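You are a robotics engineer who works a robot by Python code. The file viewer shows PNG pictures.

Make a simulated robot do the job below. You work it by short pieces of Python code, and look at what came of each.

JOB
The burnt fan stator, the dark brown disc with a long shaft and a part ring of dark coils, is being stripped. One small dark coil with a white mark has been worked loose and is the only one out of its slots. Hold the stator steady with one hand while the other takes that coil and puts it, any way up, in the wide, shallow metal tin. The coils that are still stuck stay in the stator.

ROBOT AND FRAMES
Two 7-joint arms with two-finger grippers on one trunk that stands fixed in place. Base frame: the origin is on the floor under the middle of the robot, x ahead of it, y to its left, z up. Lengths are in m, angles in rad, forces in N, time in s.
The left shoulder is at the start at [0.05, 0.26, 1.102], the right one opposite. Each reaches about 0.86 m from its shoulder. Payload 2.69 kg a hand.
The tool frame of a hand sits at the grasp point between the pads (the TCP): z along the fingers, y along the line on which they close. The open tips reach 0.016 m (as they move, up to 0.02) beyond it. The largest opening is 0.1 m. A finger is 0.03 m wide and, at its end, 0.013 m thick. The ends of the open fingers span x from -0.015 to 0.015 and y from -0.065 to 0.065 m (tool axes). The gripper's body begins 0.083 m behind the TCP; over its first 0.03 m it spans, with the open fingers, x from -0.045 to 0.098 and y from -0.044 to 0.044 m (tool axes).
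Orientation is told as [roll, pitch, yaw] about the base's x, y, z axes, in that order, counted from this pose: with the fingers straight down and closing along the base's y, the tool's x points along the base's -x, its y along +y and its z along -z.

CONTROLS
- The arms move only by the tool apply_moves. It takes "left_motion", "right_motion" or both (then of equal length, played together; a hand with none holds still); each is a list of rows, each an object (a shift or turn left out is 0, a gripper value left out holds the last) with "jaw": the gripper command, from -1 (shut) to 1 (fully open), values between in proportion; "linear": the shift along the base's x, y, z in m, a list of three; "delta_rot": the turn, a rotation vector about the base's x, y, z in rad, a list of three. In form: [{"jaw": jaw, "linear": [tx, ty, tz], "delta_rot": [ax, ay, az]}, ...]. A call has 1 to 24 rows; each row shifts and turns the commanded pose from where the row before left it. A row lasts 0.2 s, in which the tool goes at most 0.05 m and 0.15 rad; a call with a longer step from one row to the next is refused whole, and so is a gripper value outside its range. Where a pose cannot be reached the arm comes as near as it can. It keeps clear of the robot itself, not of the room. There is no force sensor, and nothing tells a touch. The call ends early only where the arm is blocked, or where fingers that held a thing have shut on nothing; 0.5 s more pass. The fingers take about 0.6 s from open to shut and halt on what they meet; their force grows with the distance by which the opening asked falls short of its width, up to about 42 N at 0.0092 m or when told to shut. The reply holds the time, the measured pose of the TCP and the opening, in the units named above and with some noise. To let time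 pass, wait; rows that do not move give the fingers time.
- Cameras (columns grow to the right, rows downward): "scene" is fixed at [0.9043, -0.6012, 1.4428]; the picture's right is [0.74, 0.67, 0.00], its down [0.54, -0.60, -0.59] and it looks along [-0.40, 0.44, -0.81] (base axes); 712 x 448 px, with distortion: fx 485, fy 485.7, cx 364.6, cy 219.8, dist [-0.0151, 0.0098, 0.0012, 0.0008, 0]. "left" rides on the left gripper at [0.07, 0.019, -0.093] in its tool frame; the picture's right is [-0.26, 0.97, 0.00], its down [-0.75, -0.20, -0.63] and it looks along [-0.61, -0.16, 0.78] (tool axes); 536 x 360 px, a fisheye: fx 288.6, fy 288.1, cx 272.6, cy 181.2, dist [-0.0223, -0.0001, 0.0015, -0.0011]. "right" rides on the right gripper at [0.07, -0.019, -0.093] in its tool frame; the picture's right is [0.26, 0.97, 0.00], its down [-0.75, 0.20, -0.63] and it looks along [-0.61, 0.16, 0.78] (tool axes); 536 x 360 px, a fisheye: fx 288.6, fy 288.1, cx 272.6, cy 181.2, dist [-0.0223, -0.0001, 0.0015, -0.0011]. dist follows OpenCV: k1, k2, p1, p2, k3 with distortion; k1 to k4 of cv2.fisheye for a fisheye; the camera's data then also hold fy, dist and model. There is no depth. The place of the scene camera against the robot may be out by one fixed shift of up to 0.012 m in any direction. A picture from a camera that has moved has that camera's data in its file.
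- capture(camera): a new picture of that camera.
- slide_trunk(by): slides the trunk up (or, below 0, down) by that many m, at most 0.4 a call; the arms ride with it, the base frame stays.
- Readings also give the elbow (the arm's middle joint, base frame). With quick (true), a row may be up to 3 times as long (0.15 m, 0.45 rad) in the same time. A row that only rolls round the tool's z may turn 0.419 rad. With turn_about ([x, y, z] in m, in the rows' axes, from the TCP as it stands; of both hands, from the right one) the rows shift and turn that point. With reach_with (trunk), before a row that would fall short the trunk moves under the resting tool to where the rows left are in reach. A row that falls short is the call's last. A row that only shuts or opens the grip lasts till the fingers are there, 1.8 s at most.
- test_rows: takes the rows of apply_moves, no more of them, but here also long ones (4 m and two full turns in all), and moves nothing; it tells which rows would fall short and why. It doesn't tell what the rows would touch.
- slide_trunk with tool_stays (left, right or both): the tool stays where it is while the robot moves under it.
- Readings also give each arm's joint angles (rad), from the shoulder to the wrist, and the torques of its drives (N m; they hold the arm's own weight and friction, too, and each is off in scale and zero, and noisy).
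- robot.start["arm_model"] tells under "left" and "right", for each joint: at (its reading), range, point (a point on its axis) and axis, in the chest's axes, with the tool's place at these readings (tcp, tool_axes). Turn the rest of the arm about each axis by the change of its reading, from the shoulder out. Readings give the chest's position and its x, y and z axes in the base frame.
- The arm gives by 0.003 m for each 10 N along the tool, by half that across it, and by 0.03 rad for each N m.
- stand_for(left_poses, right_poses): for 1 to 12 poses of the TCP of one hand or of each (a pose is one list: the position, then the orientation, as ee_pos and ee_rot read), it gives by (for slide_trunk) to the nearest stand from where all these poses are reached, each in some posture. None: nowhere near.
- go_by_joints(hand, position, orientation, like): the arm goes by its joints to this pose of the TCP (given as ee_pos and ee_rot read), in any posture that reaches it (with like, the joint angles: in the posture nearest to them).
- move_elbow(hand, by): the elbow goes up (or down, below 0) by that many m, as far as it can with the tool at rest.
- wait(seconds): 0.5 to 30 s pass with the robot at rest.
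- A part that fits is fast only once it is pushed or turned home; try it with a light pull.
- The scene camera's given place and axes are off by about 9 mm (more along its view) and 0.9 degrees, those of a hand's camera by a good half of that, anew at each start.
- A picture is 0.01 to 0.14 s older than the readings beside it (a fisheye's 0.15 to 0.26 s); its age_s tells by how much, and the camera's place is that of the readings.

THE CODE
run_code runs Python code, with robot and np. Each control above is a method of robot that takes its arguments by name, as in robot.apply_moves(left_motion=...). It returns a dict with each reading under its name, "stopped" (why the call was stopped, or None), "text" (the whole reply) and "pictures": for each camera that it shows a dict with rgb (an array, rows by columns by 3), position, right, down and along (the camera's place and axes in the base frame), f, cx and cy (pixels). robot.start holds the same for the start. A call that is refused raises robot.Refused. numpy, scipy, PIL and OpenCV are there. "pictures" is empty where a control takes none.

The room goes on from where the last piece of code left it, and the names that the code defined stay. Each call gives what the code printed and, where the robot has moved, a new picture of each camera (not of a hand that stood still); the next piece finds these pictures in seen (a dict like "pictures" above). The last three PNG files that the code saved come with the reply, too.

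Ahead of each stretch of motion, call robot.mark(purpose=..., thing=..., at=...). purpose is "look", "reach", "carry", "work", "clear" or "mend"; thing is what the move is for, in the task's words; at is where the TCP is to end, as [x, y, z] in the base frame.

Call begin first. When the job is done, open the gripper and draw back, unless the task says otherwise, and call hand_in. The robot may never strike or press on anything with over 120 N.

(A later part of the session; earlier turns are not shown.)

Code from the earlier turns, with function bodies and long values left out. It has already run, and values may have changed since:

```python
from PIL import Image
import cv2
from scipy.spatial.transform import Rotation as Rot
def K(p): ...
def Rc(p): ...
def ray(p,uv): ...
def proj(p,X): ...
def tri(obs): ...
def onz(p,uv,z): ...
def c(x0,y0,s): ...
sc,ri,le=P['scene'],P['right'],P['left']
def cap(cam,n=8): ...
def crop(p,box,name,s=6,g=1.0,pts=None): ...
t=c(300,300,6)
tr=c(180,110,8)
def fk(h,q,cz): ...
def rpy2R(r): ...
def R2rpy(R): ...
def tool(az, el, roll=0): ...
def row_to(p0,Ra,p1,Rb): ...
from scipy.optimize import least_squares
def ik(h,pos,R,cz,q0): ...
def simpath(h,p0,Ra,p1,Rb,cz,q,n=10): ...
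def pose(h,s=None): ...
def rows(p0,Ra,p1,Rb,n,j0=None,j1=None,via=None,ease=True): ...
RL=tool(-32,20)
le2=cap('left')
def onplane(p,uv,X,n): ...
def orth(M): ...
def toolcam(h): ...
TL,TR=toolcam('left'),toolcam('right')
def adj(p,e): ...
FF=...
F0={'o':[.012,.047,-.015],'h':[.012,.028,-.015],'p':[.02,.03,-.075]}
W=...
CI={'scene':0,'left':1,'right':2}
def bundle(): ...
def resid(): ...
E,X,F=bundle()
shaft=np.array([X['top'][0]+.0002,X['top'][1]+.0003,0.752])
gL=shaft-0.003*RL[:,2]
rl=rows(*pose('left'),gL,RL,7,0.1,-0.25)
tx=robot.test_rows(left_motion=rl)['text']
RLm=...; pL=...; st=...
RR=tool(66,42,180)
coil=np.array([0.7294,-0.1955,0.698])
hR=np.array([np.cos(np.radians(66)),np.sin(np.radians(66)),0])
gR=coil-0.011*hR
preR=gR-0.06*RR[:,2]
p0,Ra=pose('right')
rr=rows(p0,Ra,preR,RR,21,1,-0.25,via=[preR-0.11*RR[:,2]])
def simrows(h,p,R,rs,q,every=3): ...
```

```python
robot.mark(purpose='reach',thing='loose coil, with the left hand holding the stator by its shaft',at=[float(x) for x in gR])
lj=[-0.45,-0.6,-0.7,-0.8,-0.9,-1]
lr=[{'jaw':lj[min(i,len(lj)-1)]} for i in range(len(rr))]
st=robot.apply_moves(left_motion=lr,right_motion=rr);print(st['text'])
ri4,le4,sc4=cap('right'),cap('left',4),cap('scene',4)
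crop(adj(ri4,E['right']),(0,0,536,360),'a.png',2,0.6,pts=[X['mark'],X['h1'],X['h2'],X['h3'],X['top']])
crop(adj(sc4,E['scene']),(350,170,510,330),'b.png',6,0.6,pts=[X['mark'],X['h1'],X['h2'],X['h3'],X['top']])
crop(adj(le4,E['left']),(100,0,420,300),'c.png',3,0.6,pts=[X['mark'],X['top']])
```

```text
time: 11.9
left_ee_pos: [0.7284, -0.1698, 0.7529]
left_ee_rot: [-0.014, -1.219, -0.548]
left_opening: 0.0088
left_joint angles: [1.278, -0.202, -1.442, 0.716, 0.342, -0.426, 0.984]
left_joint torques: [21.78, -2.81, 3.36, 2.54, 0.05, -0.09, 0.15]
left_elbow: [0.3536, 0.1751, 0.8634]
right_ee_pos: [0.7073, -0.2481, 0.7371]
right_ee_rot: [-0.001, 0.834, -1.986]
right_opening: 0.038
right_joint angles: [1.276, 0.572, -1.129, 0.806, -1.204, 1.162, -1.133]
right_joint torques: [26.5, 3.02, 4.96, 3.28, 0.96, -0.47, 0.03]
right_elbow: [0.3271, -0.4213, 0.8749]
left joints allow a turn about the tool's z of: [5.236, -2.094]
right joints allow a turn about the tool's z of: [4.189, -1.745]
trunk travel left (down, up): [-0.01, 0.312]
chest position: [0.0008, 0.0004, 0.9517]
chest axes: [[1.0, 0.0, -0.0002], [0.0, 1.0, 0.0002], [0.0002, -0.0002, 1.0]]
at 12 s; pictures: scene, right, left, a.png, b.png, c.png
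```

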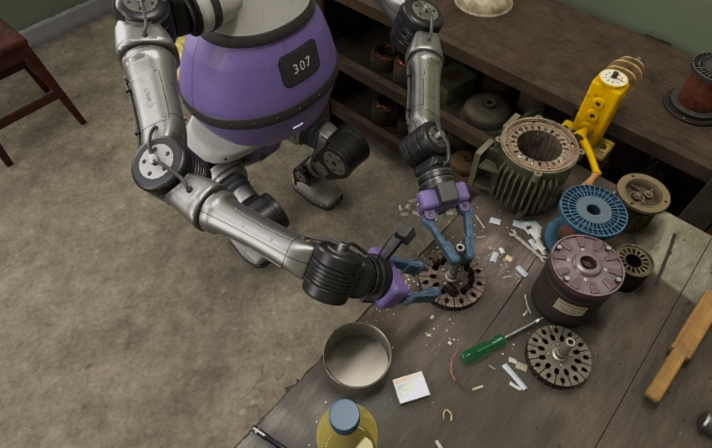

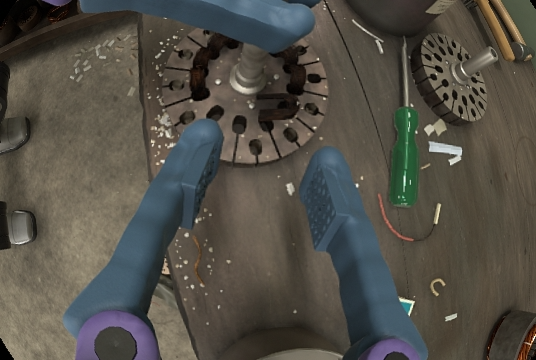

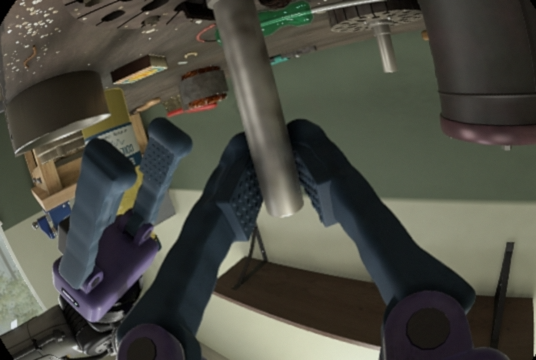

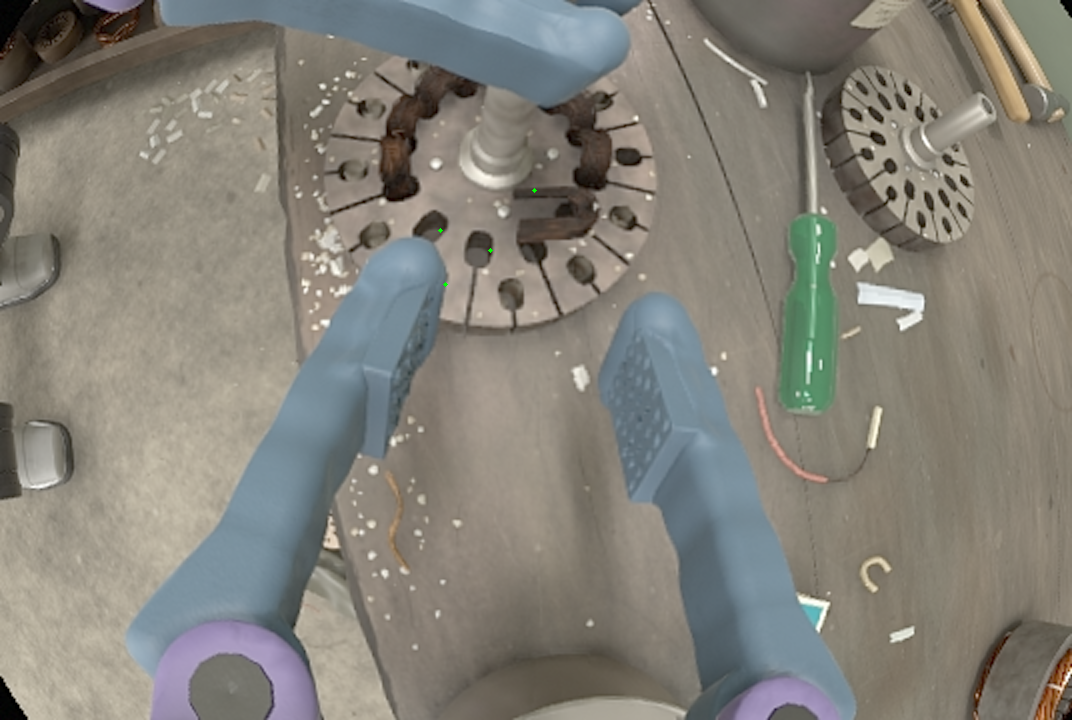

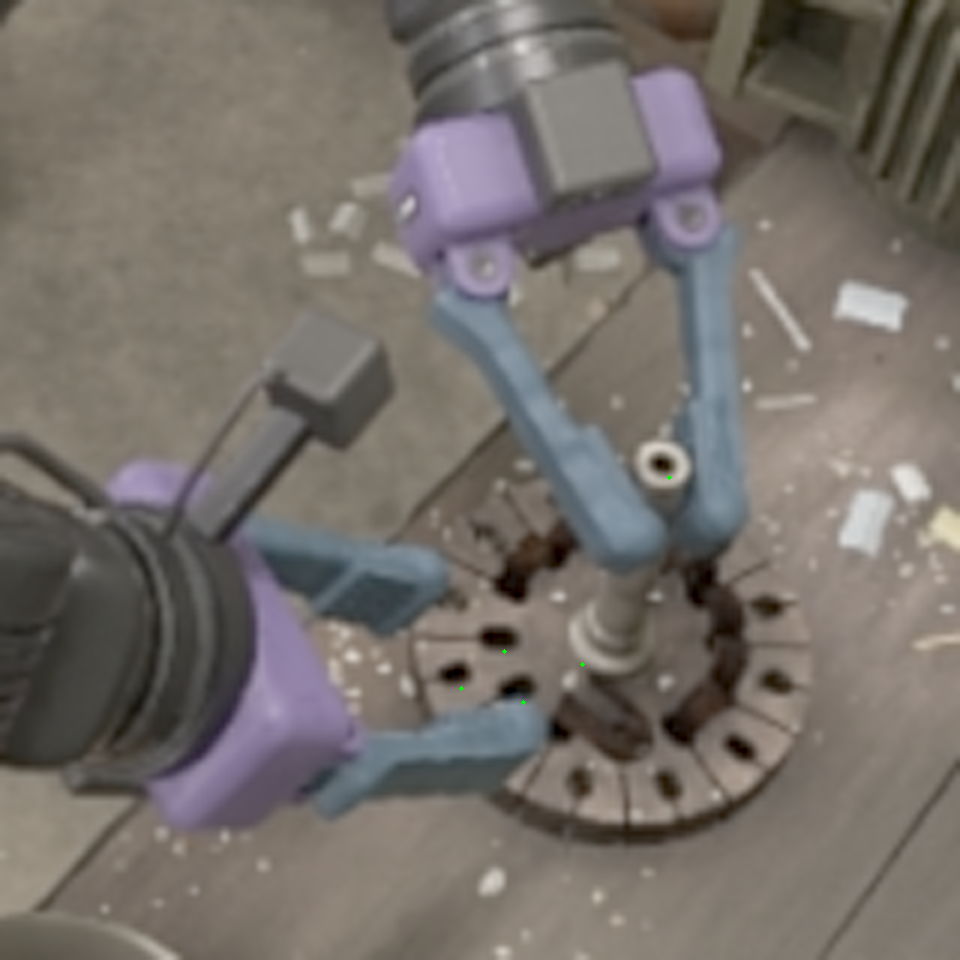

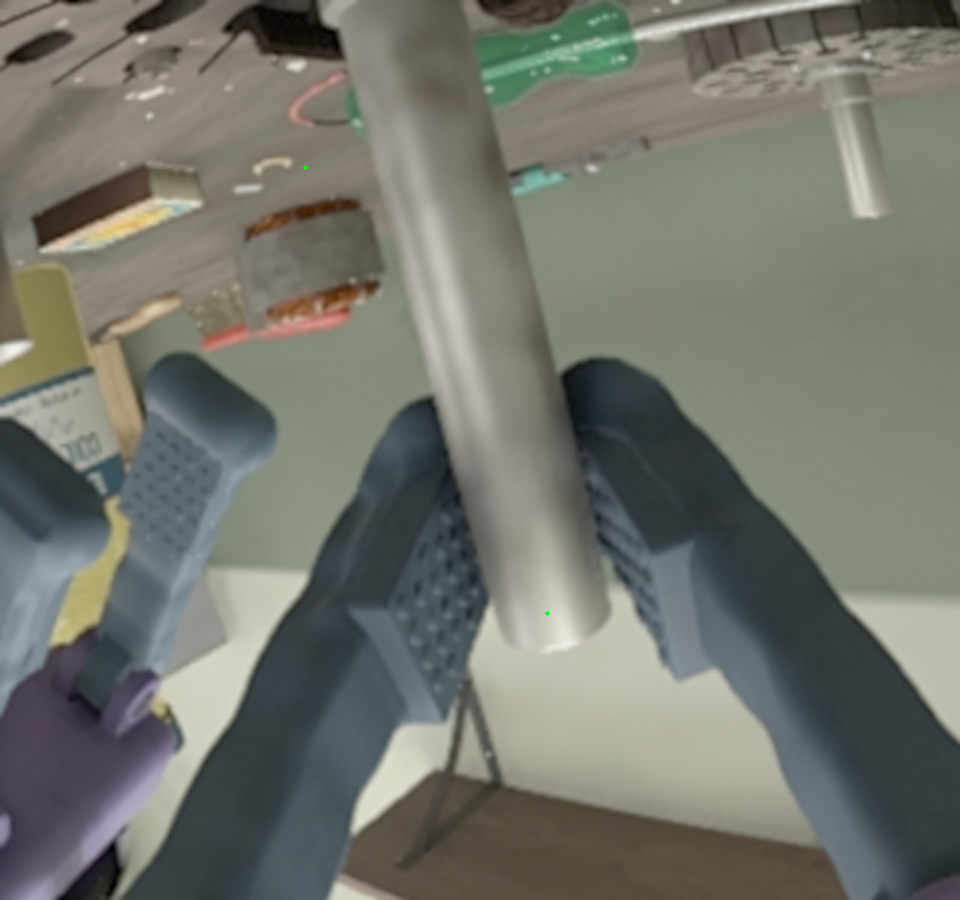

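```python
crop(ri4,(215,40,335,150),'a.png',9,0.55)
crop(sc4,(425,255,490,315),'b.png',15,0.55)
crop(le4,(150,0,300,50),'c.png',8,0.45)
```

```text
at 12 s; pictures: a.png, b.png, c.png
```

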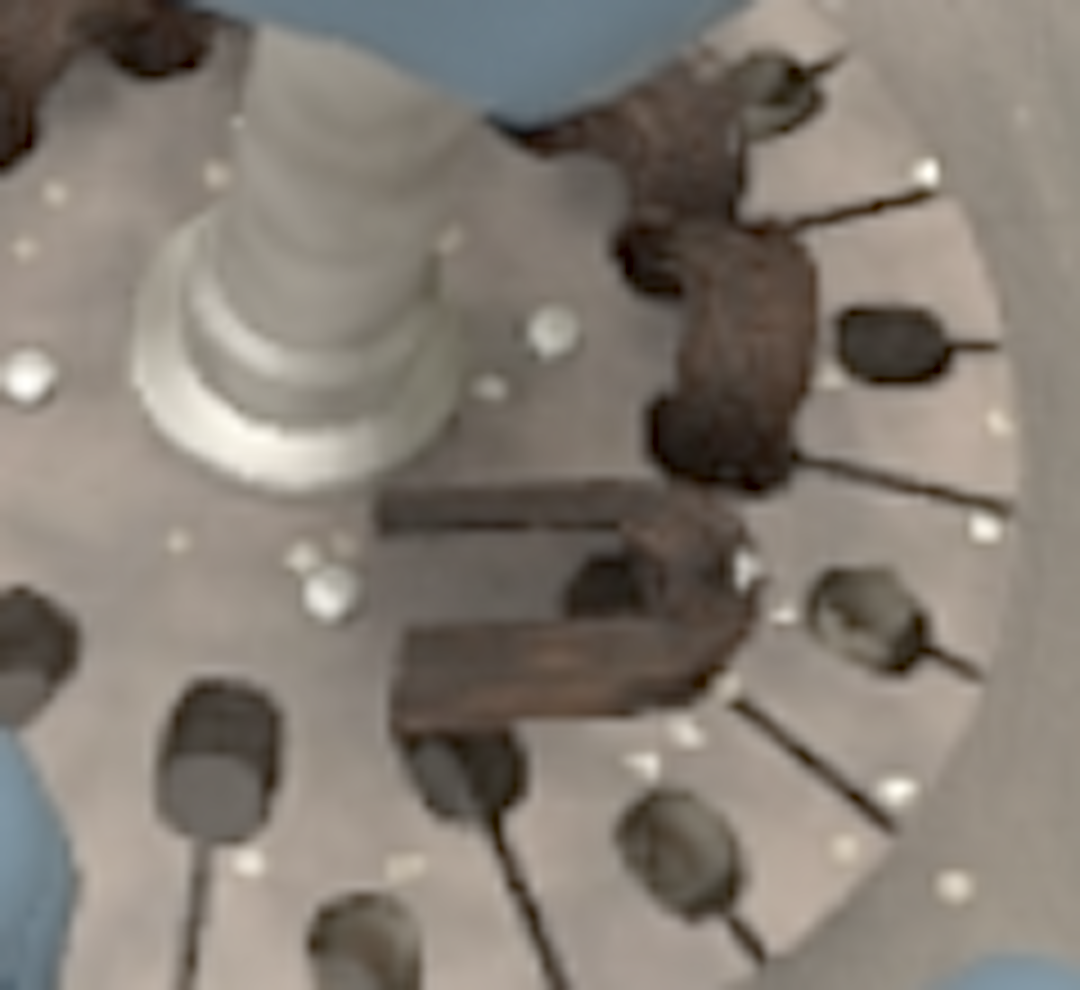

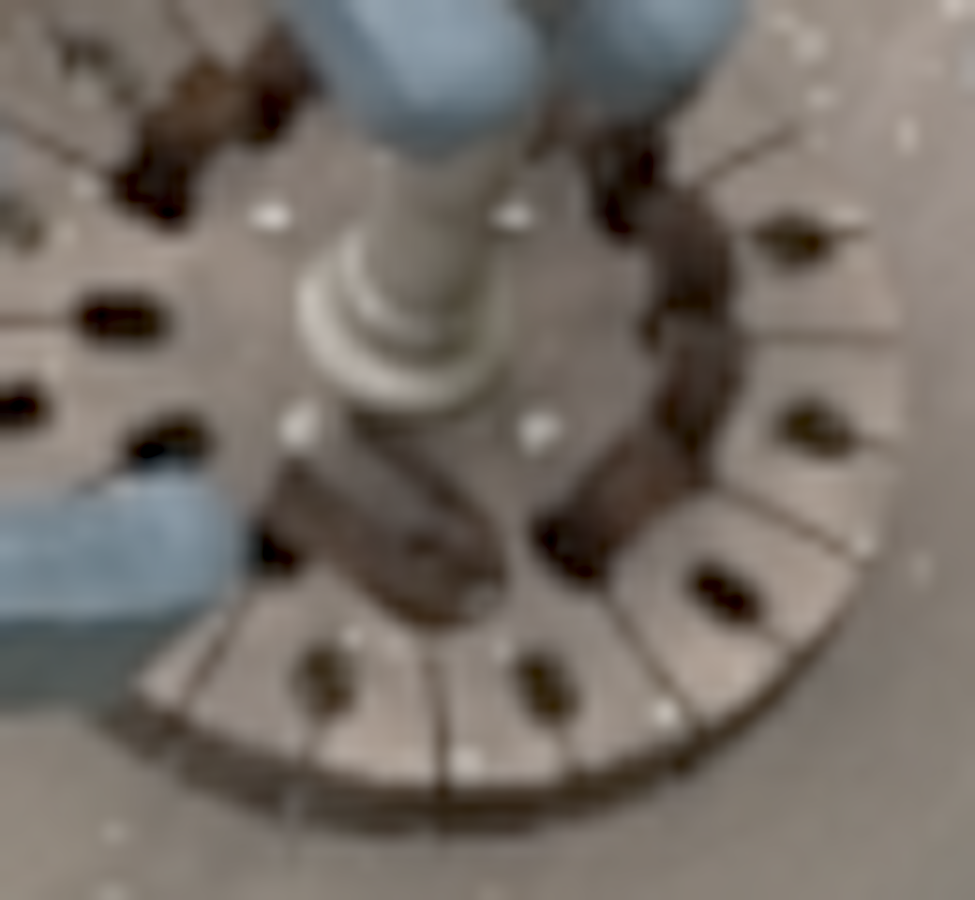

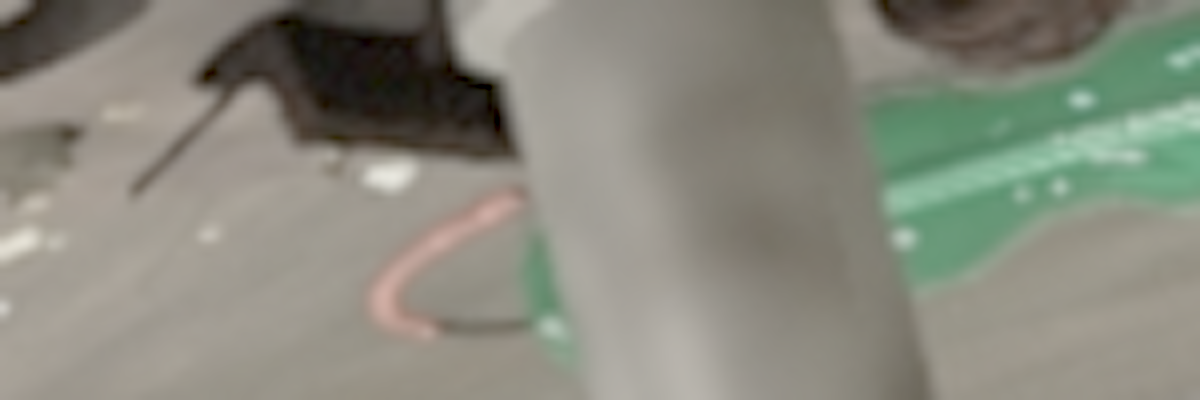

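```python
A4=c(215,40,9);B4=c(425,255,15);C4=c(150,0,8);H=c(0,0,2);b4=c(350,170,6);c4=c(100,0,3)
W['n_top']=[('scene',sc4,b4(661,464)),('left',le4,c4(552,620))]
W['riv1']=[('scene',sc4,B4(298,426)),('right',ri4,A4(330,594))]
W['riv2']=[('scene',sc4,B4(538,430)),('right',ri4,A4(553,330))]
W['riv3']=[('scene',sc4,B4(270,216)),('right',ri4,A4(28,376))]
W['nh1']=[('scene',sc4,B4(120,318)),('right',ri4,H(429,228))]
W['no1']=[('scene',sc4,B4(323,681)),('right',ri4,A4(680,853)),('left',le4,c4(152,62))]
W['no2']=[('scene',sc4,B4(547,685)),('right',ri4,A4(868,620))]
W['no3']=[('scene',sc4,B4(725,592)),('right',ri4,A4(892,346))]
W['chip']+=[('right',ri4,H(580,377))]
W['s2']+=[('right',ri4,H(985,108))]
E,X,F=bundle();resid();print(E);print(X)
def ortho(p,z,name,x0=0.68,y1=-0.13,w=0.12,s=8000,g=0.55,lines=None):
    n=int(w*s);u,v=np.meshgrid(np.arange(n),np.arange(n))
    pts=np.stack([x0+u/s,y1-v/s,np.full(u.shape,z)],-1).reshape(-1,3)
    m=proj(p,pts).reshape(n,n,2).astype(np.float32)
    f=cv2.remap(p['fl'].astype(np.float32),m[...,0],m[...,1],cv2.INTER_CUBIC)
    f=(np.clip(f/255,0,1)**g*255).astype(np.uint8).copy()
    for i in range(0,n,int(.01*s)):
        cv2.putText(f,'%.2f'%(x0+i/s),(i,12),0,.4,(255,255,0));cv2.putText(f,'%.2f'%(y1-i/s),(0,i),0,.4,(255,255,0))
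        for j in range(0,n,int(.01*s)):cv2.circle(f,(i,j),1,(0,255,255),-1)
    for ln in lines or []:
        cv2.polylines(f,[np.array([[(q[0]-x0)*s,(y1-q[1])*s] for q in ln],np.int32)],True,(0,255,0),1)
    Image.fromarray(f).save(name)
zd=np.mean([X[n][2] for n in('nh1','no1','no2','no3')]);print(zd)
r4=adj(ri4,E['right']);s4=adj(sc4,E['scene']);l4_=adj(le4,E['left'])
ortho(r4,zd,'a.png');ortho(r4,zd+.008,'b.png');ortho(s4,zd+.008,'c.png')
print('leg end bottom',tri([(r4,A4(392,735)),(l4_,C4(262,22))]),'top',tri([(r4,A4(402,655)),(l4_,C4(305,135))]))
```

```text
rms 3.3521582852020346 41.92176903112296
top [array([-0. , -0.2]), array([-0.1,  0.2]), array([ 0.1, -0.1]), array([0.2, 0.2]), array([-0.4, -0.2])]
mark [array([-0.2,  0.1]), array([0.1, 0.1]), array([0.3, 0.2]), array([ 0.5, -0. ]), array([-0.6,  0.2])]
h1 [array([0. , 0.1]), array([ 0.1, -0.1]), array([-0.1,  0.1])]
h2 [array([-0.2,  0.2]), array([0.3, 0.2]), array([ 0., -0.])]
h3 [array([0.1, 0.1]), array([ 0.2, -0. ]), array([-0.2, -0. ])]
s2 [array([-0.5,  0.6]), array([-0.3, -0.2]), array([-0.1,  0.7]), array([ 0.1, -0.2]), array([ 0. , -3.8])]
pur [array([ 0.2, -0.5]), array([-1.2,  0.1]), array([-0. , -0.4])]
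blue [array([ 0., -0.]), array([-0., -0.])]
chip [array([ 0.1, -0. ]), array([ 0.5, -0.1]), array([0.1, 0.4])]
yel [array([ 0.2, -0.1]), array([-0.2, -0.1])]
wh [array([ 0., -0.]), array([-0., -0.])]
bl [array([ 0. , -0.2]), array([ 0. , -0.1]), array([-0.3,  0. ])]
mb [array([ 0.1, -0.1]), array([-0.1, -0.1])]
n_top [array([ 0.5, -0.2]), array([-0.6, -0.1])]
riv1 [array([-0.1,  0.1]), array([ 0. , -0.1])]
riv2 [array([ 0.1, -0.1]), array([0. , 0.1])]
riv3 [array([ 0., -0.]), array([0. , 0.1])]
nh1 [array([ 0.2, -0.1]), array([-0. ,  0.2])]
no1 [array([-0.2, -0.1]), array([-0.7,  0.8]), array([41.9,  0.1])]
no2 [array([-0.2,  0.1]), array([ 0. , -0.2])]
no3 [array([-0.3,  0.3]), array([ 0. , -0.4])]
[('o', 'l', array([-0.3, -1.1])), ('o', 'l', array([2. , 0.6])), ('o', 'l', array([0.7, 0.1])), ('o', 'l', array([-0.4, -0.7])), ('o', 'r', array([-0. ,  0.6])), ('o', 'r', array([ 0.9, -0.2])), ('o', 'r', array([1. , 0.1])), ('o', 'r', array([-0.2,  0.1])), ('h', 'l', array([ 0. , -0.7])), ('h', 'l', array([-0.1,  0.5])), ('h', 'l', array([-0.3, -0.2])), ('h', 'l', array([0.2, 0.2])), ('p', 'l', array([-0.6, -0.3])), ('p', 'l', array([-0.1,  2.2])), ('p', 'r', array([-0.3, -0.4]))]
{'scene': array([-0.0041, -0.0008, -0.0132,  0.0049,  0.0019,  0.0104]), 'left': array([-0.0024,  0.0026,  0.0014,  0.0052,  0.0025, -0.0012]), 'right': array([ 0.0042, -0.0023,  0.0013, -0.0005,  0.004 ,  0.0027])}
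{'top': array([ 0.7292, -0.171 ,  0.7694]), 'mark': array([ 0.7292, -0.1961,  0.6972]), 'h1': array([ 0.7022, -0.1935,  0.6697]), 'h2': array([ 0.7173, -0.2036,  0.6695]), 'h3': array([ 0.7001, -0.2123,  0.6695]), 's2': array([ 0.9455, -0.1727,  0.726 ]), 'pur': array([ 0.8998, -0.0644,  0.7836]), 'blue': array([0.8562, 0.0648, 0.7595]), 'chip': array([ 0.7422, -0.2493,  0.6523]), 'yel': array([ 0.7791, -0.0515,  0.6522]), 'wh': array([ 0.7599, -0.0452,  0.6513]), 'bl': array([0.7107, 0.0075, 0.6521]), 'mb': array([ 0.8242, -0.3648,  0.6655]), 'n_top': array([ 0.7252, -0.1671,  0.7681]), 'riv1': array([ 0.7242, -0.1909,  0.6742]), 'riv2': array([ 0.7463, -0.1714,  0.674 ]), 'riv3': array([ 0.7051, -0.1707,  0.6775]), 'nh1': array([ 0.699 , -0.1922,  0.6737]), 'no1': array([ 0.7456, -0.2151,  0.6711]), 'no2': array([ 0.7663, -0.1983,  0.6712]), 'no3': array([ 0.7754, -0.1746,  0.6716])}
0.6718976452422339
leg end bottom (array([ 0.7284, -0.2001,  0.6671]), [array([ 0.7, -0.7]), array([-1.3, -0.1])]) top (array([ 0.728 , -0.1974,  0.6764]), [array([ 0.2, -0.2]), array([-0.4, -0. ])])
at 12 s; pictures: a.png, b.png, c.png
```

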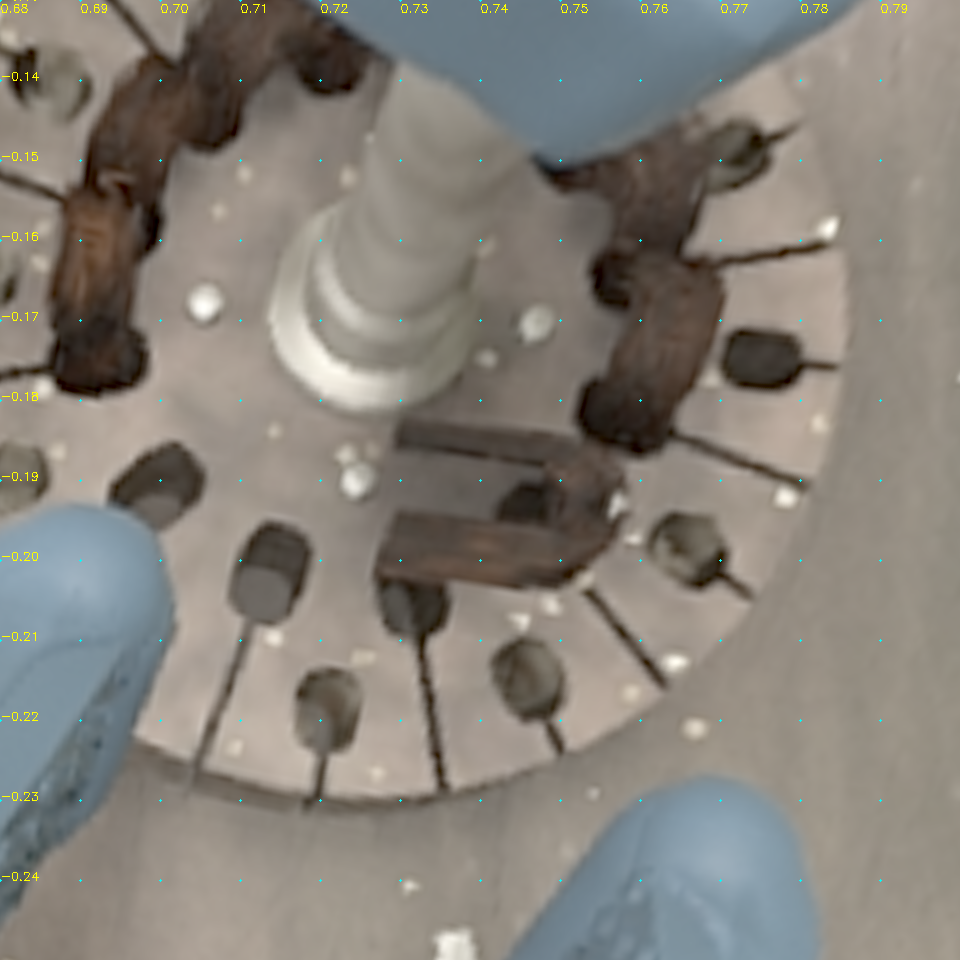

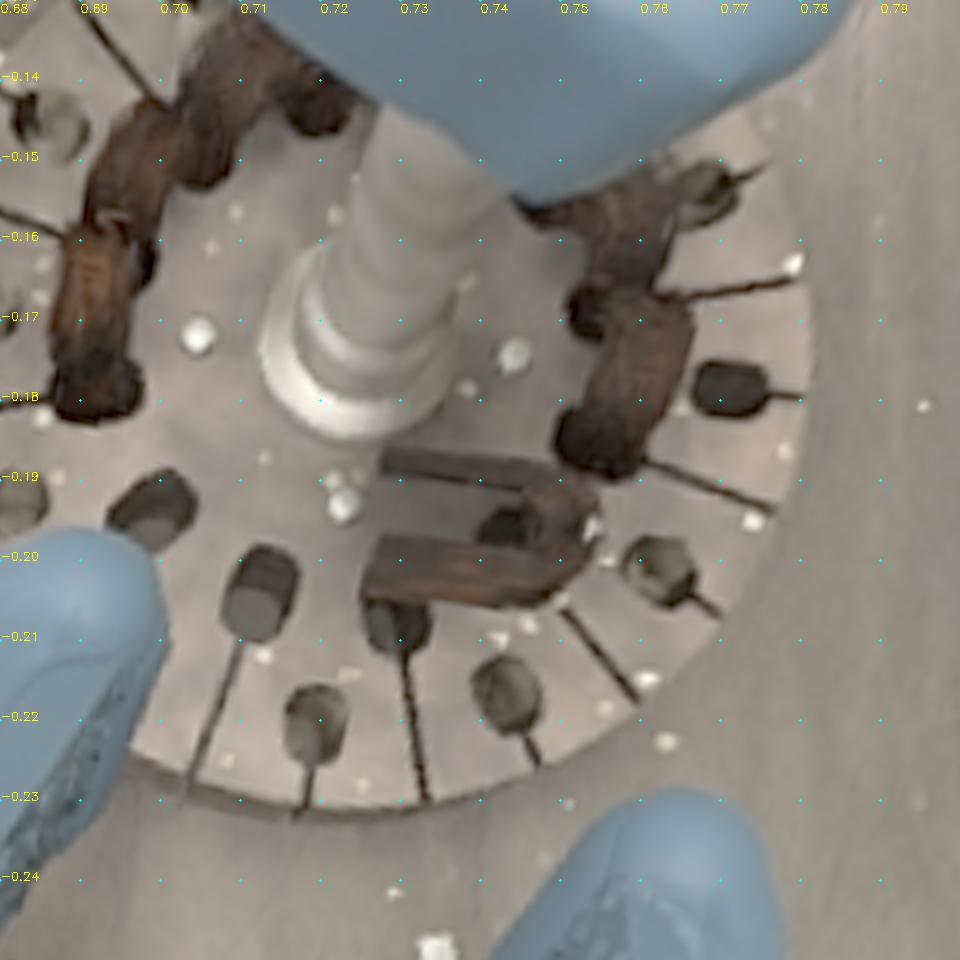

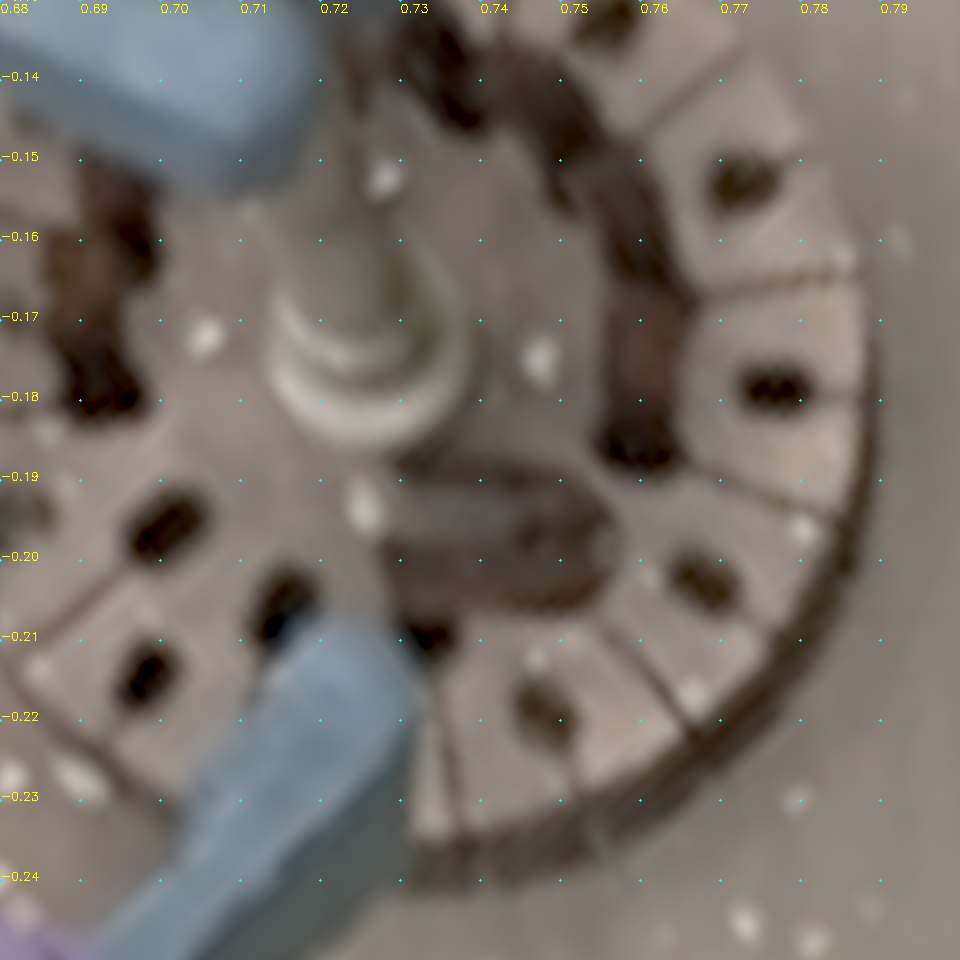

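```python
W['no1'].pop(2)
W['no0']=[('right',ri4,H(511,294)),('left',le4,c4(165,15))]
for n in('no1','no2'):print(n,(proj(l4_,X[n])[0]-[100,0]+.5)*3)
for uv in((511,294),(374,236),(478,249),(533,250)):
    Q=onz(r4,H(*uv),0.670);print(Q,(proj(l4_,Q)[0]-[100,0]+.5)*3)
del W['no0']
pR,RRm=pose('right');pL,RLm=pose('left')
def fing(op,side,zc=0.0125,hw=0.0085,r=0.0065):
    return [np.array([x,side*(op/2+r),zc]) for x in(-hw,hw)]
def circ(p,Cn,r):
    d=Cn-p['position'];d/=np.linalg.norm(d);u=np.cross(d,[.3,.2,1]);u/=np.linalg.norm(u);v=np.cross(d,u)
    return [Cn+r*(np.cos(t)*u+np.sin(t)*v) for t in np.linspace(0,6.283,24)]
def tips(p,pos,R,op):
    return [q for s in(-1,1) for f in fing(op,s) for q in circ(p,pos+R@f,.0065)]
crop(r4,(150,0,380,260),'a.png',4,0.6,pts=tips(r4,pR,RRm,.038)+tips(r4,pL,RLm,.0088))
crop(l4_,(50,100,210,260),'b.png',6,0.6,pts=tips(l4_,pR,RRm,.038))
crop(le4,(60,0,220,60),'c.png',7,0.5)
```

```text
no1 [278.2818  62.8645]
no2 [419.297   31.0792]
[ 0.7213 -0.2184  0.67  ] [154.6998  70.9081]
[ 0.6808 -0.1896  0.67  ] [-12.9581   4.5532]
[ 0.7139 -0.2011  0.67  ] [167.3563  27.9583]
[ 0.732  -0.2048  0.67  ] [249.186  35.308]
at 12 s; pictures: a.png, b.png, c.png
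```

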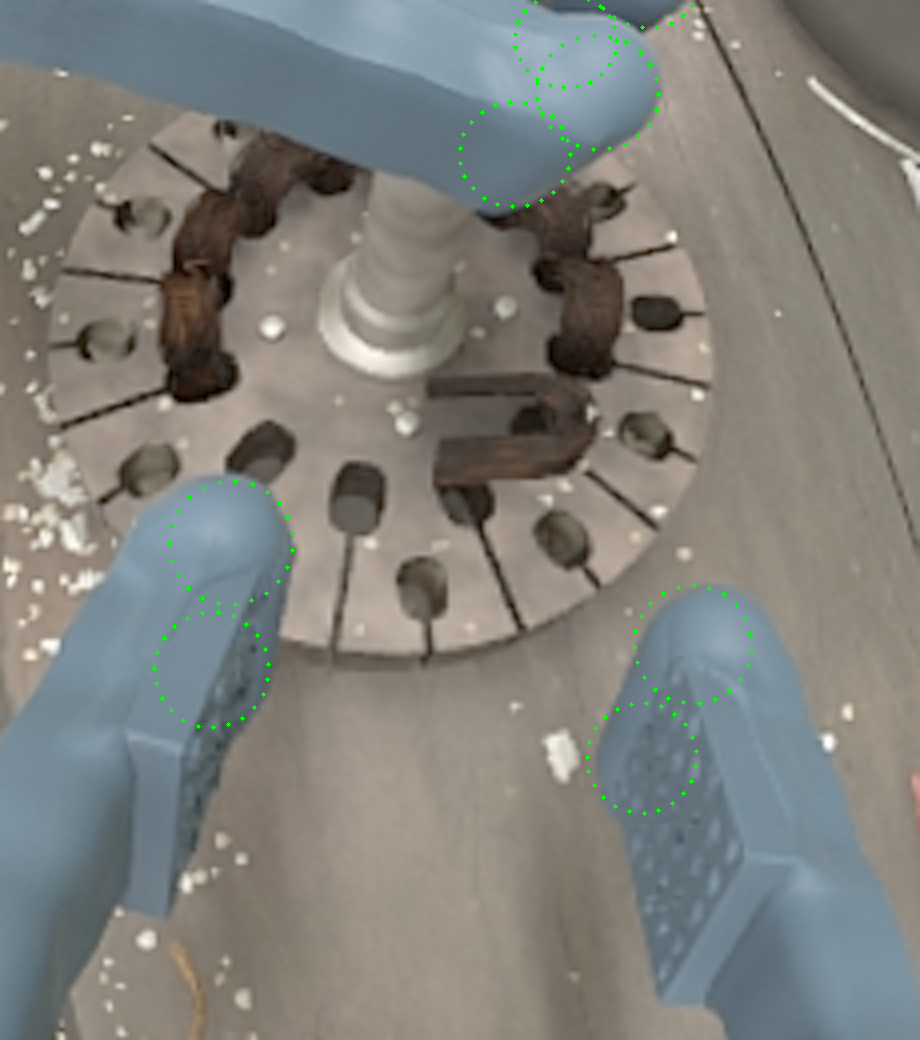

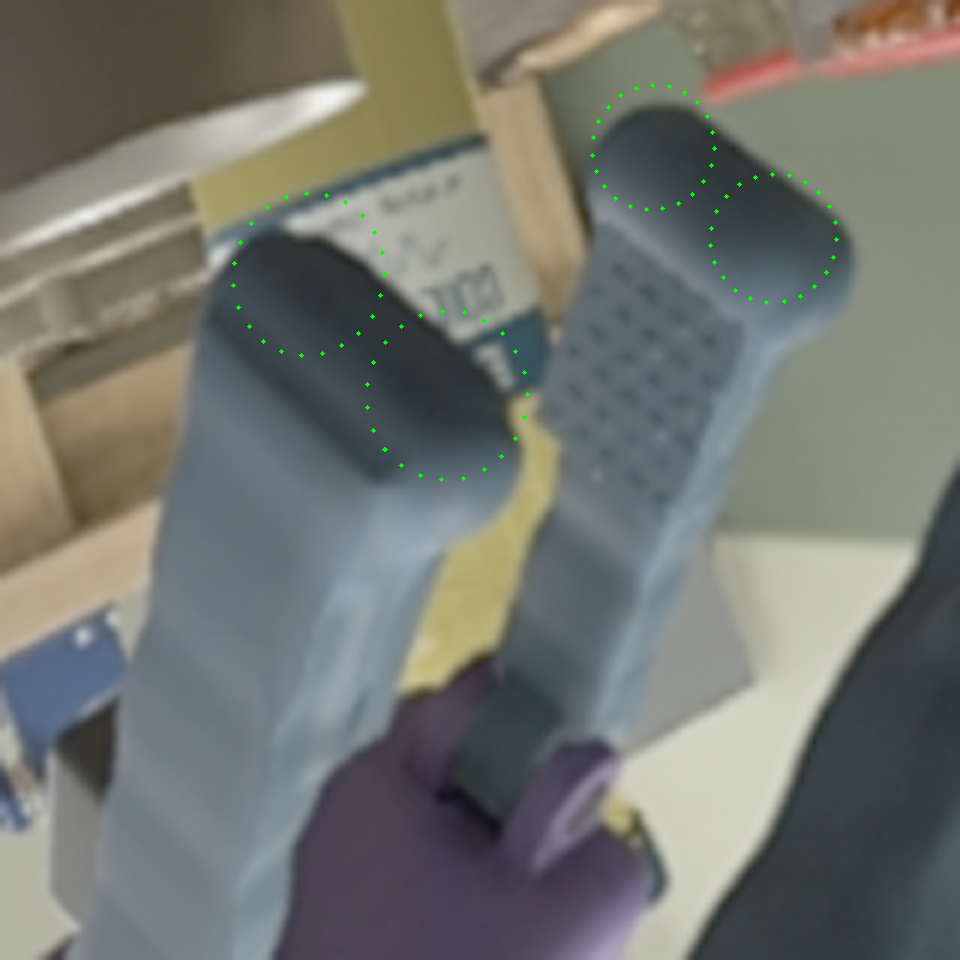

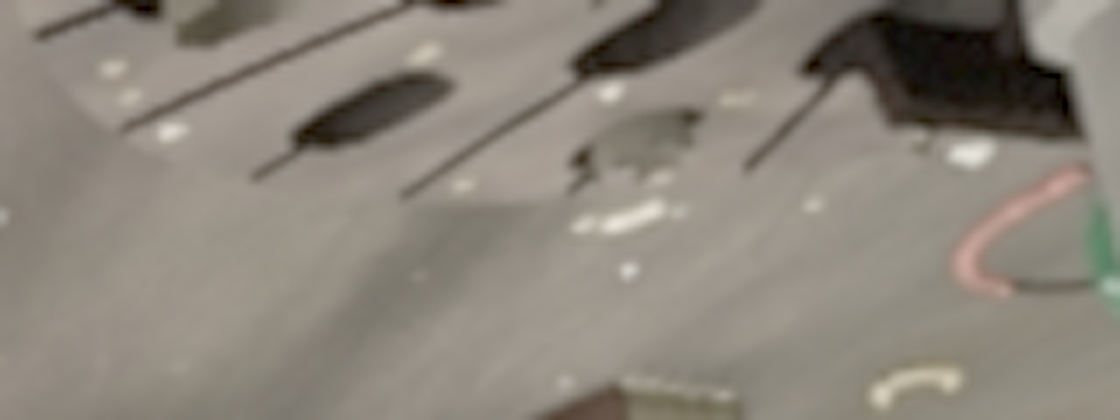

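```python
D4=c(150,0,4);E4=c(60,0,7);G4=c(50,100,6)
W['e1']=[('right',ri4,D4(333,652)),('left',le4,E4(403,196))]
W['e2']=[('right',ri4,D4(428,657)),('left',le4,E4(568,192))]
W['e3']=[('right',ri4,D4(527,630)),('left',le4,E4(747,170)),('scene',sc4,B4(183,718))]
W['e4']=[('right',ri4,D4(349,533)),('left',le4,E4(580,74))]
W['e5']=[('right',ri4,D4(371,544)),('left',le4,E4(610,92))]
W['e6']=[('right',ri4,D4(421,588)),('left',le4,E4(635,145))]
W['e7']=[('right',ri4,A4(643,763)),('left',le4,E4(970,154)),('scene',sc4,B4(352,635))]
W['chip']+=[('left',le4,E4(632,216))]
W['s2']+=[('left',le4,c4(869,211))]
def bundle2(extra=None):
    wn=list(W);fn=list(F0);views=[]
    for n in wn:
        for cn,p,uv in W[n]:
            if cn!='scene' and id(p) not in views:views.append(id(p))
    n1=18+3*len(wn);n2=n1+3*len(fn)
    x0=np.r_[np.ravel([E[k_] for k_ in CI]),np.ravel([tri([(adj(p,E[cn]),uv) for cn,p,uv in W[n]])[0] for n in wn]),np.ravel([F[n] for n in fn]),np.zeros(6*len(views))]
    def f(x):
        Ee=x[:18].reshape(3,6);Xx=x[18:n1].reshape(-1,3);Ff=dict(zip(fn,x[n1:n2].reshape(-1,3)));V=dict(zip(views,x[n2:].reshape(-1,6)));r=[];ca={}
        for n,Xi in zip(wn,Xx):
            for cn,p,uv in W[n]:
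                if id(p) not in ca:ca[id(p)]=adj(p,Ee[CI[cn]]+V.get(id(p),0))
                r+=list((proj(ca[id(p)],Xi)[0]-uv)/0.5)
        T={'left':adj(TL,Ee[1]),'right':adj(TR,Ee[2])}
        for n,h,sx,sy,uv in FF: r+=list((proj(T[h],Ff[n]*[sx,sy,1])[0]-uv)/0.8)
        r+=list((Ee/np.array([[.007]*3+[.01]*3,[.003]*3+[.006]*3,[.003]*3+[.006]*3])).ravel())
        r+=list((x[n2:].reshape(-1,6)/np.array([.001]*3+[.003]*3)).ravel())
        return np.array(r)
    r=least_squares(f,x0,x_scale=0.001,loss='soft_l1',max_nfev=25);x=r.x
    print('rms',np.sqrt(np.mean(r.fun**2)),abs(r.fun).max())
    return dict(zip(CI,x[:18].reshape(3,6))),dict(zip(wn,x[18:n1].reshape(-1,3))),dict(zip(fn,x[n1:n2].reshape(-1,3))),dict(zip(views,x[n2:].reshape(-1,6)))
E,X,F,V=bundle2();print(E);print(X);print(list(V.values()))
r4=adj(ri4,E['right']+V[id(ri4)]);s4=adj(sc4,E['scene']);l4_=adj(le4,E['left']+V[id(le4)])
print('leg end bottom',tri([(r4,A4(392,735)),(l4_,C4(268,40))]),'top',tri([(r4,A4(402,655)),(l4_,C4(305,135))]))
print('mark',tri([(r4,A4(743,567)),(s4,B4(485,595))]))
for az in(64,66,68,70):
  for el in(30,38):
    print(az,el,robot.test_rows(right_motion=[row_to(pR,RRm,[0.738,-0.203,0.689],tool(az,el,180))])['text'][:130])
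```

```text
rms 0.8234064955379566 5.316020737845861
{'scene': array([-0.0035, -0.0006, -0.0135,  0.0059,  0.001 ,  0.0121]), 'left': array([-0.0023,  0.0031,  0.0013,  0.0065,  0.0012,  0.0002]), 'right': array([ 0.0039, -0.0018,  0.0013,  0.0011,  0.0064,  0.002 ])}
{'top': array([ 0.7289, -0.1708,  0.7692]), 'mark': array([ 0.7289, -0.1957,  0.6968]), 'h1': array([ 0.7016, -0.1932,  0.6698]), 'h2': array([ 0.7167, -0.2034,  0.6695]), 'h3': array([ 0.6995, -0.2121,  0.6696]), 's2': array([ 0.9454, -0.1722,  0.7249]), 'pur': array([ 0.8997, -0.0644,  0.7832]), 'blue': array([0.856 , 0.0649, 0.7592]), 'chip': array([ 0.7395, -0.2502,  0.662 ]), 'yel': array([ 0.7786, -0.0514,  0.6521]), 'wh': array([ 0.7594, -0.0451,  0.6512]), 'bl': array([0.7102, 0.0076, 0.6524]), 'mb': array([ 0.8234, -0.3646,  0.6649]), 'n_top': array([ 0.7248, -0.1673,  0.7685]), 'riv1': array([ 0.7234, -0.1911,  0.6741]), 'riv2': array([ 0.7456, -0.1709,  0.6733]), 'riv3': array([ 0.7041, -0.1705,  0.6762]), 'nh1': array([ 0.6982, -0.1928,  0.6741]), 'no1': array([ 0.7457, -0.2148,  0.6717]), 'no2': array([ 0.7658, -0.1981,  0.6712]), 'no3': array([ 0.7747, -0.174 ,  0.6711]), 'e1': array([ 0.705 , -0.2259,  0.6675]), 'e2': array([ 0.7205, -0.2295,  0.6673]), 'e3': array([ 0.7372, -0.2283,  0.6675]), 'e4': array([ 0.7107, -0.2069,  0.6679]), 'e5': array([ 0.7142, -0.2094,  0.6683]), 'e6': array([ 0.7209, -0.2184,  0.6687]), 'e7': array([ 0.7435, -0.2085,  0.6751])}
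[array([ 0.0001,  0.0002,  0.0003,  0.0006, -0.0012,  0.0031]), array([ 0.0002, -0.0001,  0.0001,  0.0002,  0.0006, -0.0012]), array([ 0.0003, -0.    ,  0.0001,  0.0002,  0.0016, -0.0002]), array([-0.0004, -0.0001, -0.0003,  0.0021,  0.001 , -0.0012]), array([-0.0002,  0.0001, -0.0005,  0.0002,  0.0003, -0.014 ]), array([-0.    ,  0.    ,  0.0005, -0.0017, -0.0039,  0.0024])]
leg end bottom (array([ 0.7279, -0.2005,  0.6686]), [array([ 1.3, -1.2]), array([-2.5, -0.2])]) top (array([ 0.7275, -0.1975,  0.6767]), [array([ 0.5, -0.5]), array([-1. , -0.1])])
mark (array([ 0.7544, -0.1949,  0.6763]), [array([-0.1,  0.8]), array([ 0.2, -0.2])])
64 30 every row is in reach
64 38 every row is in reach
66 30 every row is in reach
66 38 every row is in reach
68 30 every row is in reach
68 38 every row is in reach
70 30 right hand would fall short: row 1 (row 1: the arm is stretched; short by 0.006 m and 0.017 rad; no clear posture reaches the last
70 38 every row is in reach
at 12 s; pictures: scene
```

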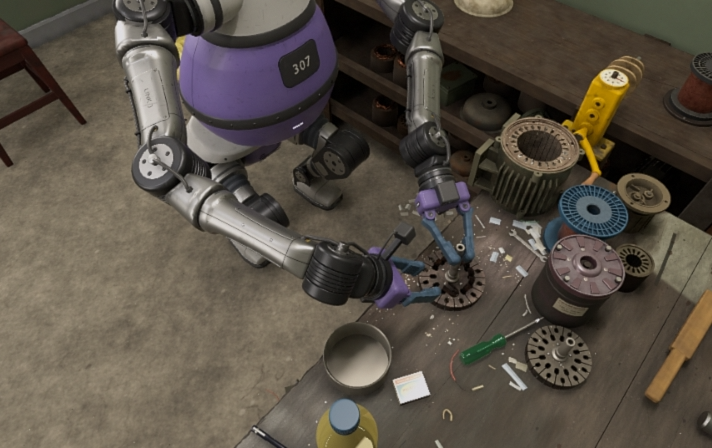

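```python
W['chip'].pop();del W['e7'];W['s2'].pop(4)
E,X,F,V=bundle2();print(E);print(X);print(list(V.values()))
def cam(cn,p):return adj(p,E[cn]+V.get(id(p),0))
for n in W: print(n,[ (proj(cam(cn,p),X[n])[0]-uv).round(1).tolist() for cn,p,uv in W[n]])
r4,s4,l4_=cam('right',ri4),cam('scene',sc4),cam('left',le4)
print((proj(l4_,X['chip'])[0]-[60,0]+.5)*7,proj(r4,X['s2'])*2)
crop(l4_,(50,100,210,260),'b.png',5,0.6,pts=tips(l4_,pR,RRm,.038))
crop(r4,(440,20,520,100),'a.png',8,0.6,pts=[X['s2']])
```

```text
rms 0.5784604097323566 3.027933228240798
{'scene': array([-0.0043, -0.0006, -0.0136,  0.0043,  0.0025,  0.0092]), 'left': array([-0.0025,  0.0029,  0.0016,  0.0054,  0.0032, -0.0001]), 'right': array([ 0.0041, -0.0019,  0.0016,  0.001 ,  0.0055,  0.0029])}
{'top': array([ 0.7297, -0.1707,  0.7689]), 'mark': array([ 0.7298, -0.1958,  0.6964]), 'h1': array([ 0.7028, -0.1931,  0.6689]), 'h2': array([ 0.7179, -0.2033,  0.6686]), 'h3': array([ 0.7007, -0.212 ,  0.6686]), 's2': array([ 0.9461, -0.1717,  0.7252]), 'pur': array([ 0.9005, -0.064 ,  0.783 ]), 'blue': array([0.8568, 0.0654, 0.7591]), 'chip': array([ 0.7426, -0.2491,  0.6512]), 'yel': array([ 0.7797, -0.051 ,  0.6514]), 'wh': array([ 0.7605, -0.0447,  0.6505]), 'bl': array([0.7112, 0.008 , 0.6515]), 'mb': array([ 0.8249, -0.3644,  0.6638]), 'n_top': array([ 0.7263, -0.1685,  0.7698]), 'riv1': array([ 0.7245, -0.1903,  0.6721]), 'riv2': array([ 0.7468, -0.1706,  0.6722]), 'riv3': array([ 0.7052, -0.1695,  0.6748]), 'nh1': array([ 0.6991, -0.1913,  0.6712]), 'no1': array([ 0.7466, -0.2143,  0.6696]), 'no2': array([ 0.7669, -0.1979,  0.6698]), 'no3': array([ 0.7759, -0.174 ,  0.6701]), 'e1': array([ 0.705 , -0.2256,  0.6687]), 'e2': array([ 0.7204, -0.2294,  0.6684]), 'e3': array([ 0.7372, -0.2284,  0.6684]), 'e4': array([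 0.7107, -0.2069,  0.669 ]), 'e5': array([ 0.7143, -0.2095,  0.6693]), 'e6': array([ 0.7209, -0.2184,  0.6697])}
[array([ 0.    ,  0.0002,  0.0002,  0.0002, -0.0009,  0.0022]), array([ 0.0001, -0.0002,  0.0001,  0.0002,  0.0004, -0.001 ]), array([ 0.0003, -0.    ,  0.0001,  0.0002,  0.0014, -0.0002]), array([-0.0002, -0.0006, -0.0004,  0.002 ,  0.0012, -0.0003]), array([-0.0002,  0.0006,  0.0006, -0.0018, -0.0018,  0.0006]), array([-0.0002,  0.    , -0.0003,  0.0003,  0.    , -0.0021])]
top [[-0.0, -0.2], [-0.0, 0.2], [0.0, -0.1], [-0.1, 0.1], [-0.0, -0.1]]
mark [[-0.2, 0.1], [0.0, 0.0], [0.4, 0.2], [0.2, -0.1], [-0.1, 0.1]]
h1 [[0.1, -0.0], [0.0, -0.1], [-0.0, 0.0]]
h2 [[-0.2, 0.2], [0.2, 0.2], [0.0, -0.1]]
h3 [[0.2, 0.0], [0.1, -0.0], [-0.2, -0.1]]
s2 [[-0.5, 0.3], [0.1, -0.2], [0.1, 0.6], [0.3, -0.1], [-0.0, 0.1]]
pur [[0.2, -0.4], [-1.0, 0.1], [-0.1, -0.3]]
blue [[-0.0, 0.0], [0.0, 0.0]]
chip [[-0.0, -0.0], [0.4, -0.2], [0.1, 0.1]]
yel [[0.2, -0.1], [-0.2, -0.1]]
wh [[0.0, -0.0], [-0.0, -0.0]]
bl [[0.0, -0.2], [0.0, 0.0], [-0.3, -0.1]]
mb [[0.0, -0.0], [-0.1, -0.0]]
n_top [[0.4, -0.2], [-0.1, -0.0]]
riv1 [[-0.2, 0.2], [0.0, -0.1]]
riv2 [[0.1, -0.1], [0.0, 0.1]]
riv3 [[0.0, -0.0], [0.0, 0.0]]
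nh1 [[0.1, -0.1], [-0.0, 0.0]]
no1 [[0.0, -0.0], [-0.0, 0.0]]
no2 [[-0.3, 0.2], [0.0, -0.1]]
no3 [[-0.3, 0.4], [0.0, -0.2]]
e1 [[0.4, -0.2], [-0.3, 0.0]]
e2 [[0.8, -0.4], [-1.1, -0.0]]
e3 [[0.1, -0.0], [-0.2, -0.0], [0.3, -0.0]]
e4 [[-1.0, 0.5], [0.7, 0.0]]
e5 [[-0.5, 0.3], [0.4, 0.0]]
e6 [[-0.1, 0.1], [0.1, 0.0]]
[644.6234  95.4467] [[982.8103  99.7564]]
at 12 s; pictures: b.png, a.png
```

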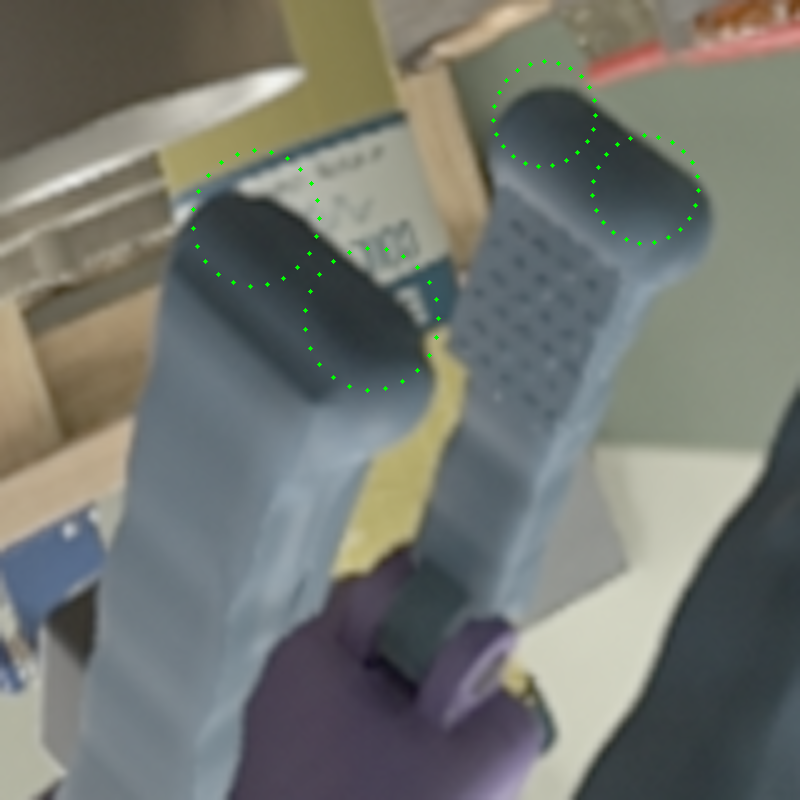

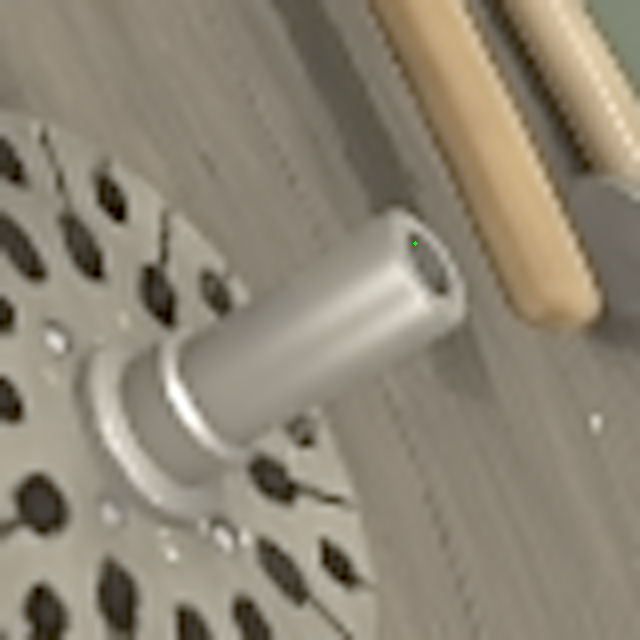

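```python
r0,s0,l2=cam('right',ri),cam('scene',sc),cam('left',le2)
rim=[(s0,t(*u)) for u in((141,320),(345,130),(548,325),(345,528),(200,470),(490,195),(195,190),(495,465))]+[(r0,tr(*u)) for u in((146,370),(380,180),(642,400),(400,594),(230,218),(550,560))]+[(l2,H(*u)) for u in((272,181),(106,238),(190,195))]
def f(x):
    th=np.linspace(0,6.283,1500);Cc=np.stack([x[0]+x[3]*np.cos(th),x[1]+x[3]*np.sin(th),0*th+x[2]],1)
    return [np.min(np.linalg.norm(proj(p,Cc)-uv,axis=1)) for p,uv in rim]
r=least_squares(f,[.70,-.398,.69,.056],diff_step=1e-4);tin=r.x;print('tin',tin,r.fun.round(1))
def ring(z,r):return [np.array([r*np.cos(t),r*np.sin(t),z]) for t in np.linspace(0,6.283,30)]
body=ring(-.135,.034)+ring(-.155,.034)+[np.array([x,y,z]) for x in(-.045,) for y in(-.016,.016) for z in(-.09,-.125)]+[np.array([x,y,z]) for x in(-.022,.022) for y in(-.044,.044) for z in(-.088,-.125)]
crop(s4,(290,110,500,320),'a.png',5,0.55,pts=[pL+RLm@q for q in body]+[pR+RRm@q for q in body]+circ(s4,pR-.205*RRm[:,2],.045))
zt=0.677
pts={'nearleg end':A4(402,655),'nearleg mid':A4(640,645),'farleg end':A4(378,503),'farleg mid':A4(620,493),'apex':A4(757,565)}
for n,uv in pts.items():print(n,onz(r4,uv,zt))
print('collar',[onz(r4,A4(*u),0.673) for u in((133,350),(300,492),(462,350))])
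ortho(r4,zt,'b.png',x0=0.70,y1=-0.15,w=0.08,s=12000,g=0.45)
```

```text
tin [ 0.6998 -0.4007  0.6956  0.0548] [0.2 0.3 0.3 0.4 0.1 0.4 0.6 0.8 0.9 0.2 0.1 0.7 0.2 0.2 0.5 0.3 0.7]
nearleg end [ 0.7275 -0.1978  0.677 ]
nearleg mid [ 0.7453 -0.1999  0.677 ]
farleg end [ 0.7285 -0.1856  0.677 ]
farleg mid [ 0.7469 -0.1875  0.677 ]
apex [ 0.756  -0.1948  0.677 ]
collar [array([ 0.7137, -0.1677,  0.673 ]), array([ 0.7238, -0.182 ,  0.673 ]), array([ 0.7389, -0.1717,  0.673 ])]
at 12 s; pictures: a.png, b.png
```

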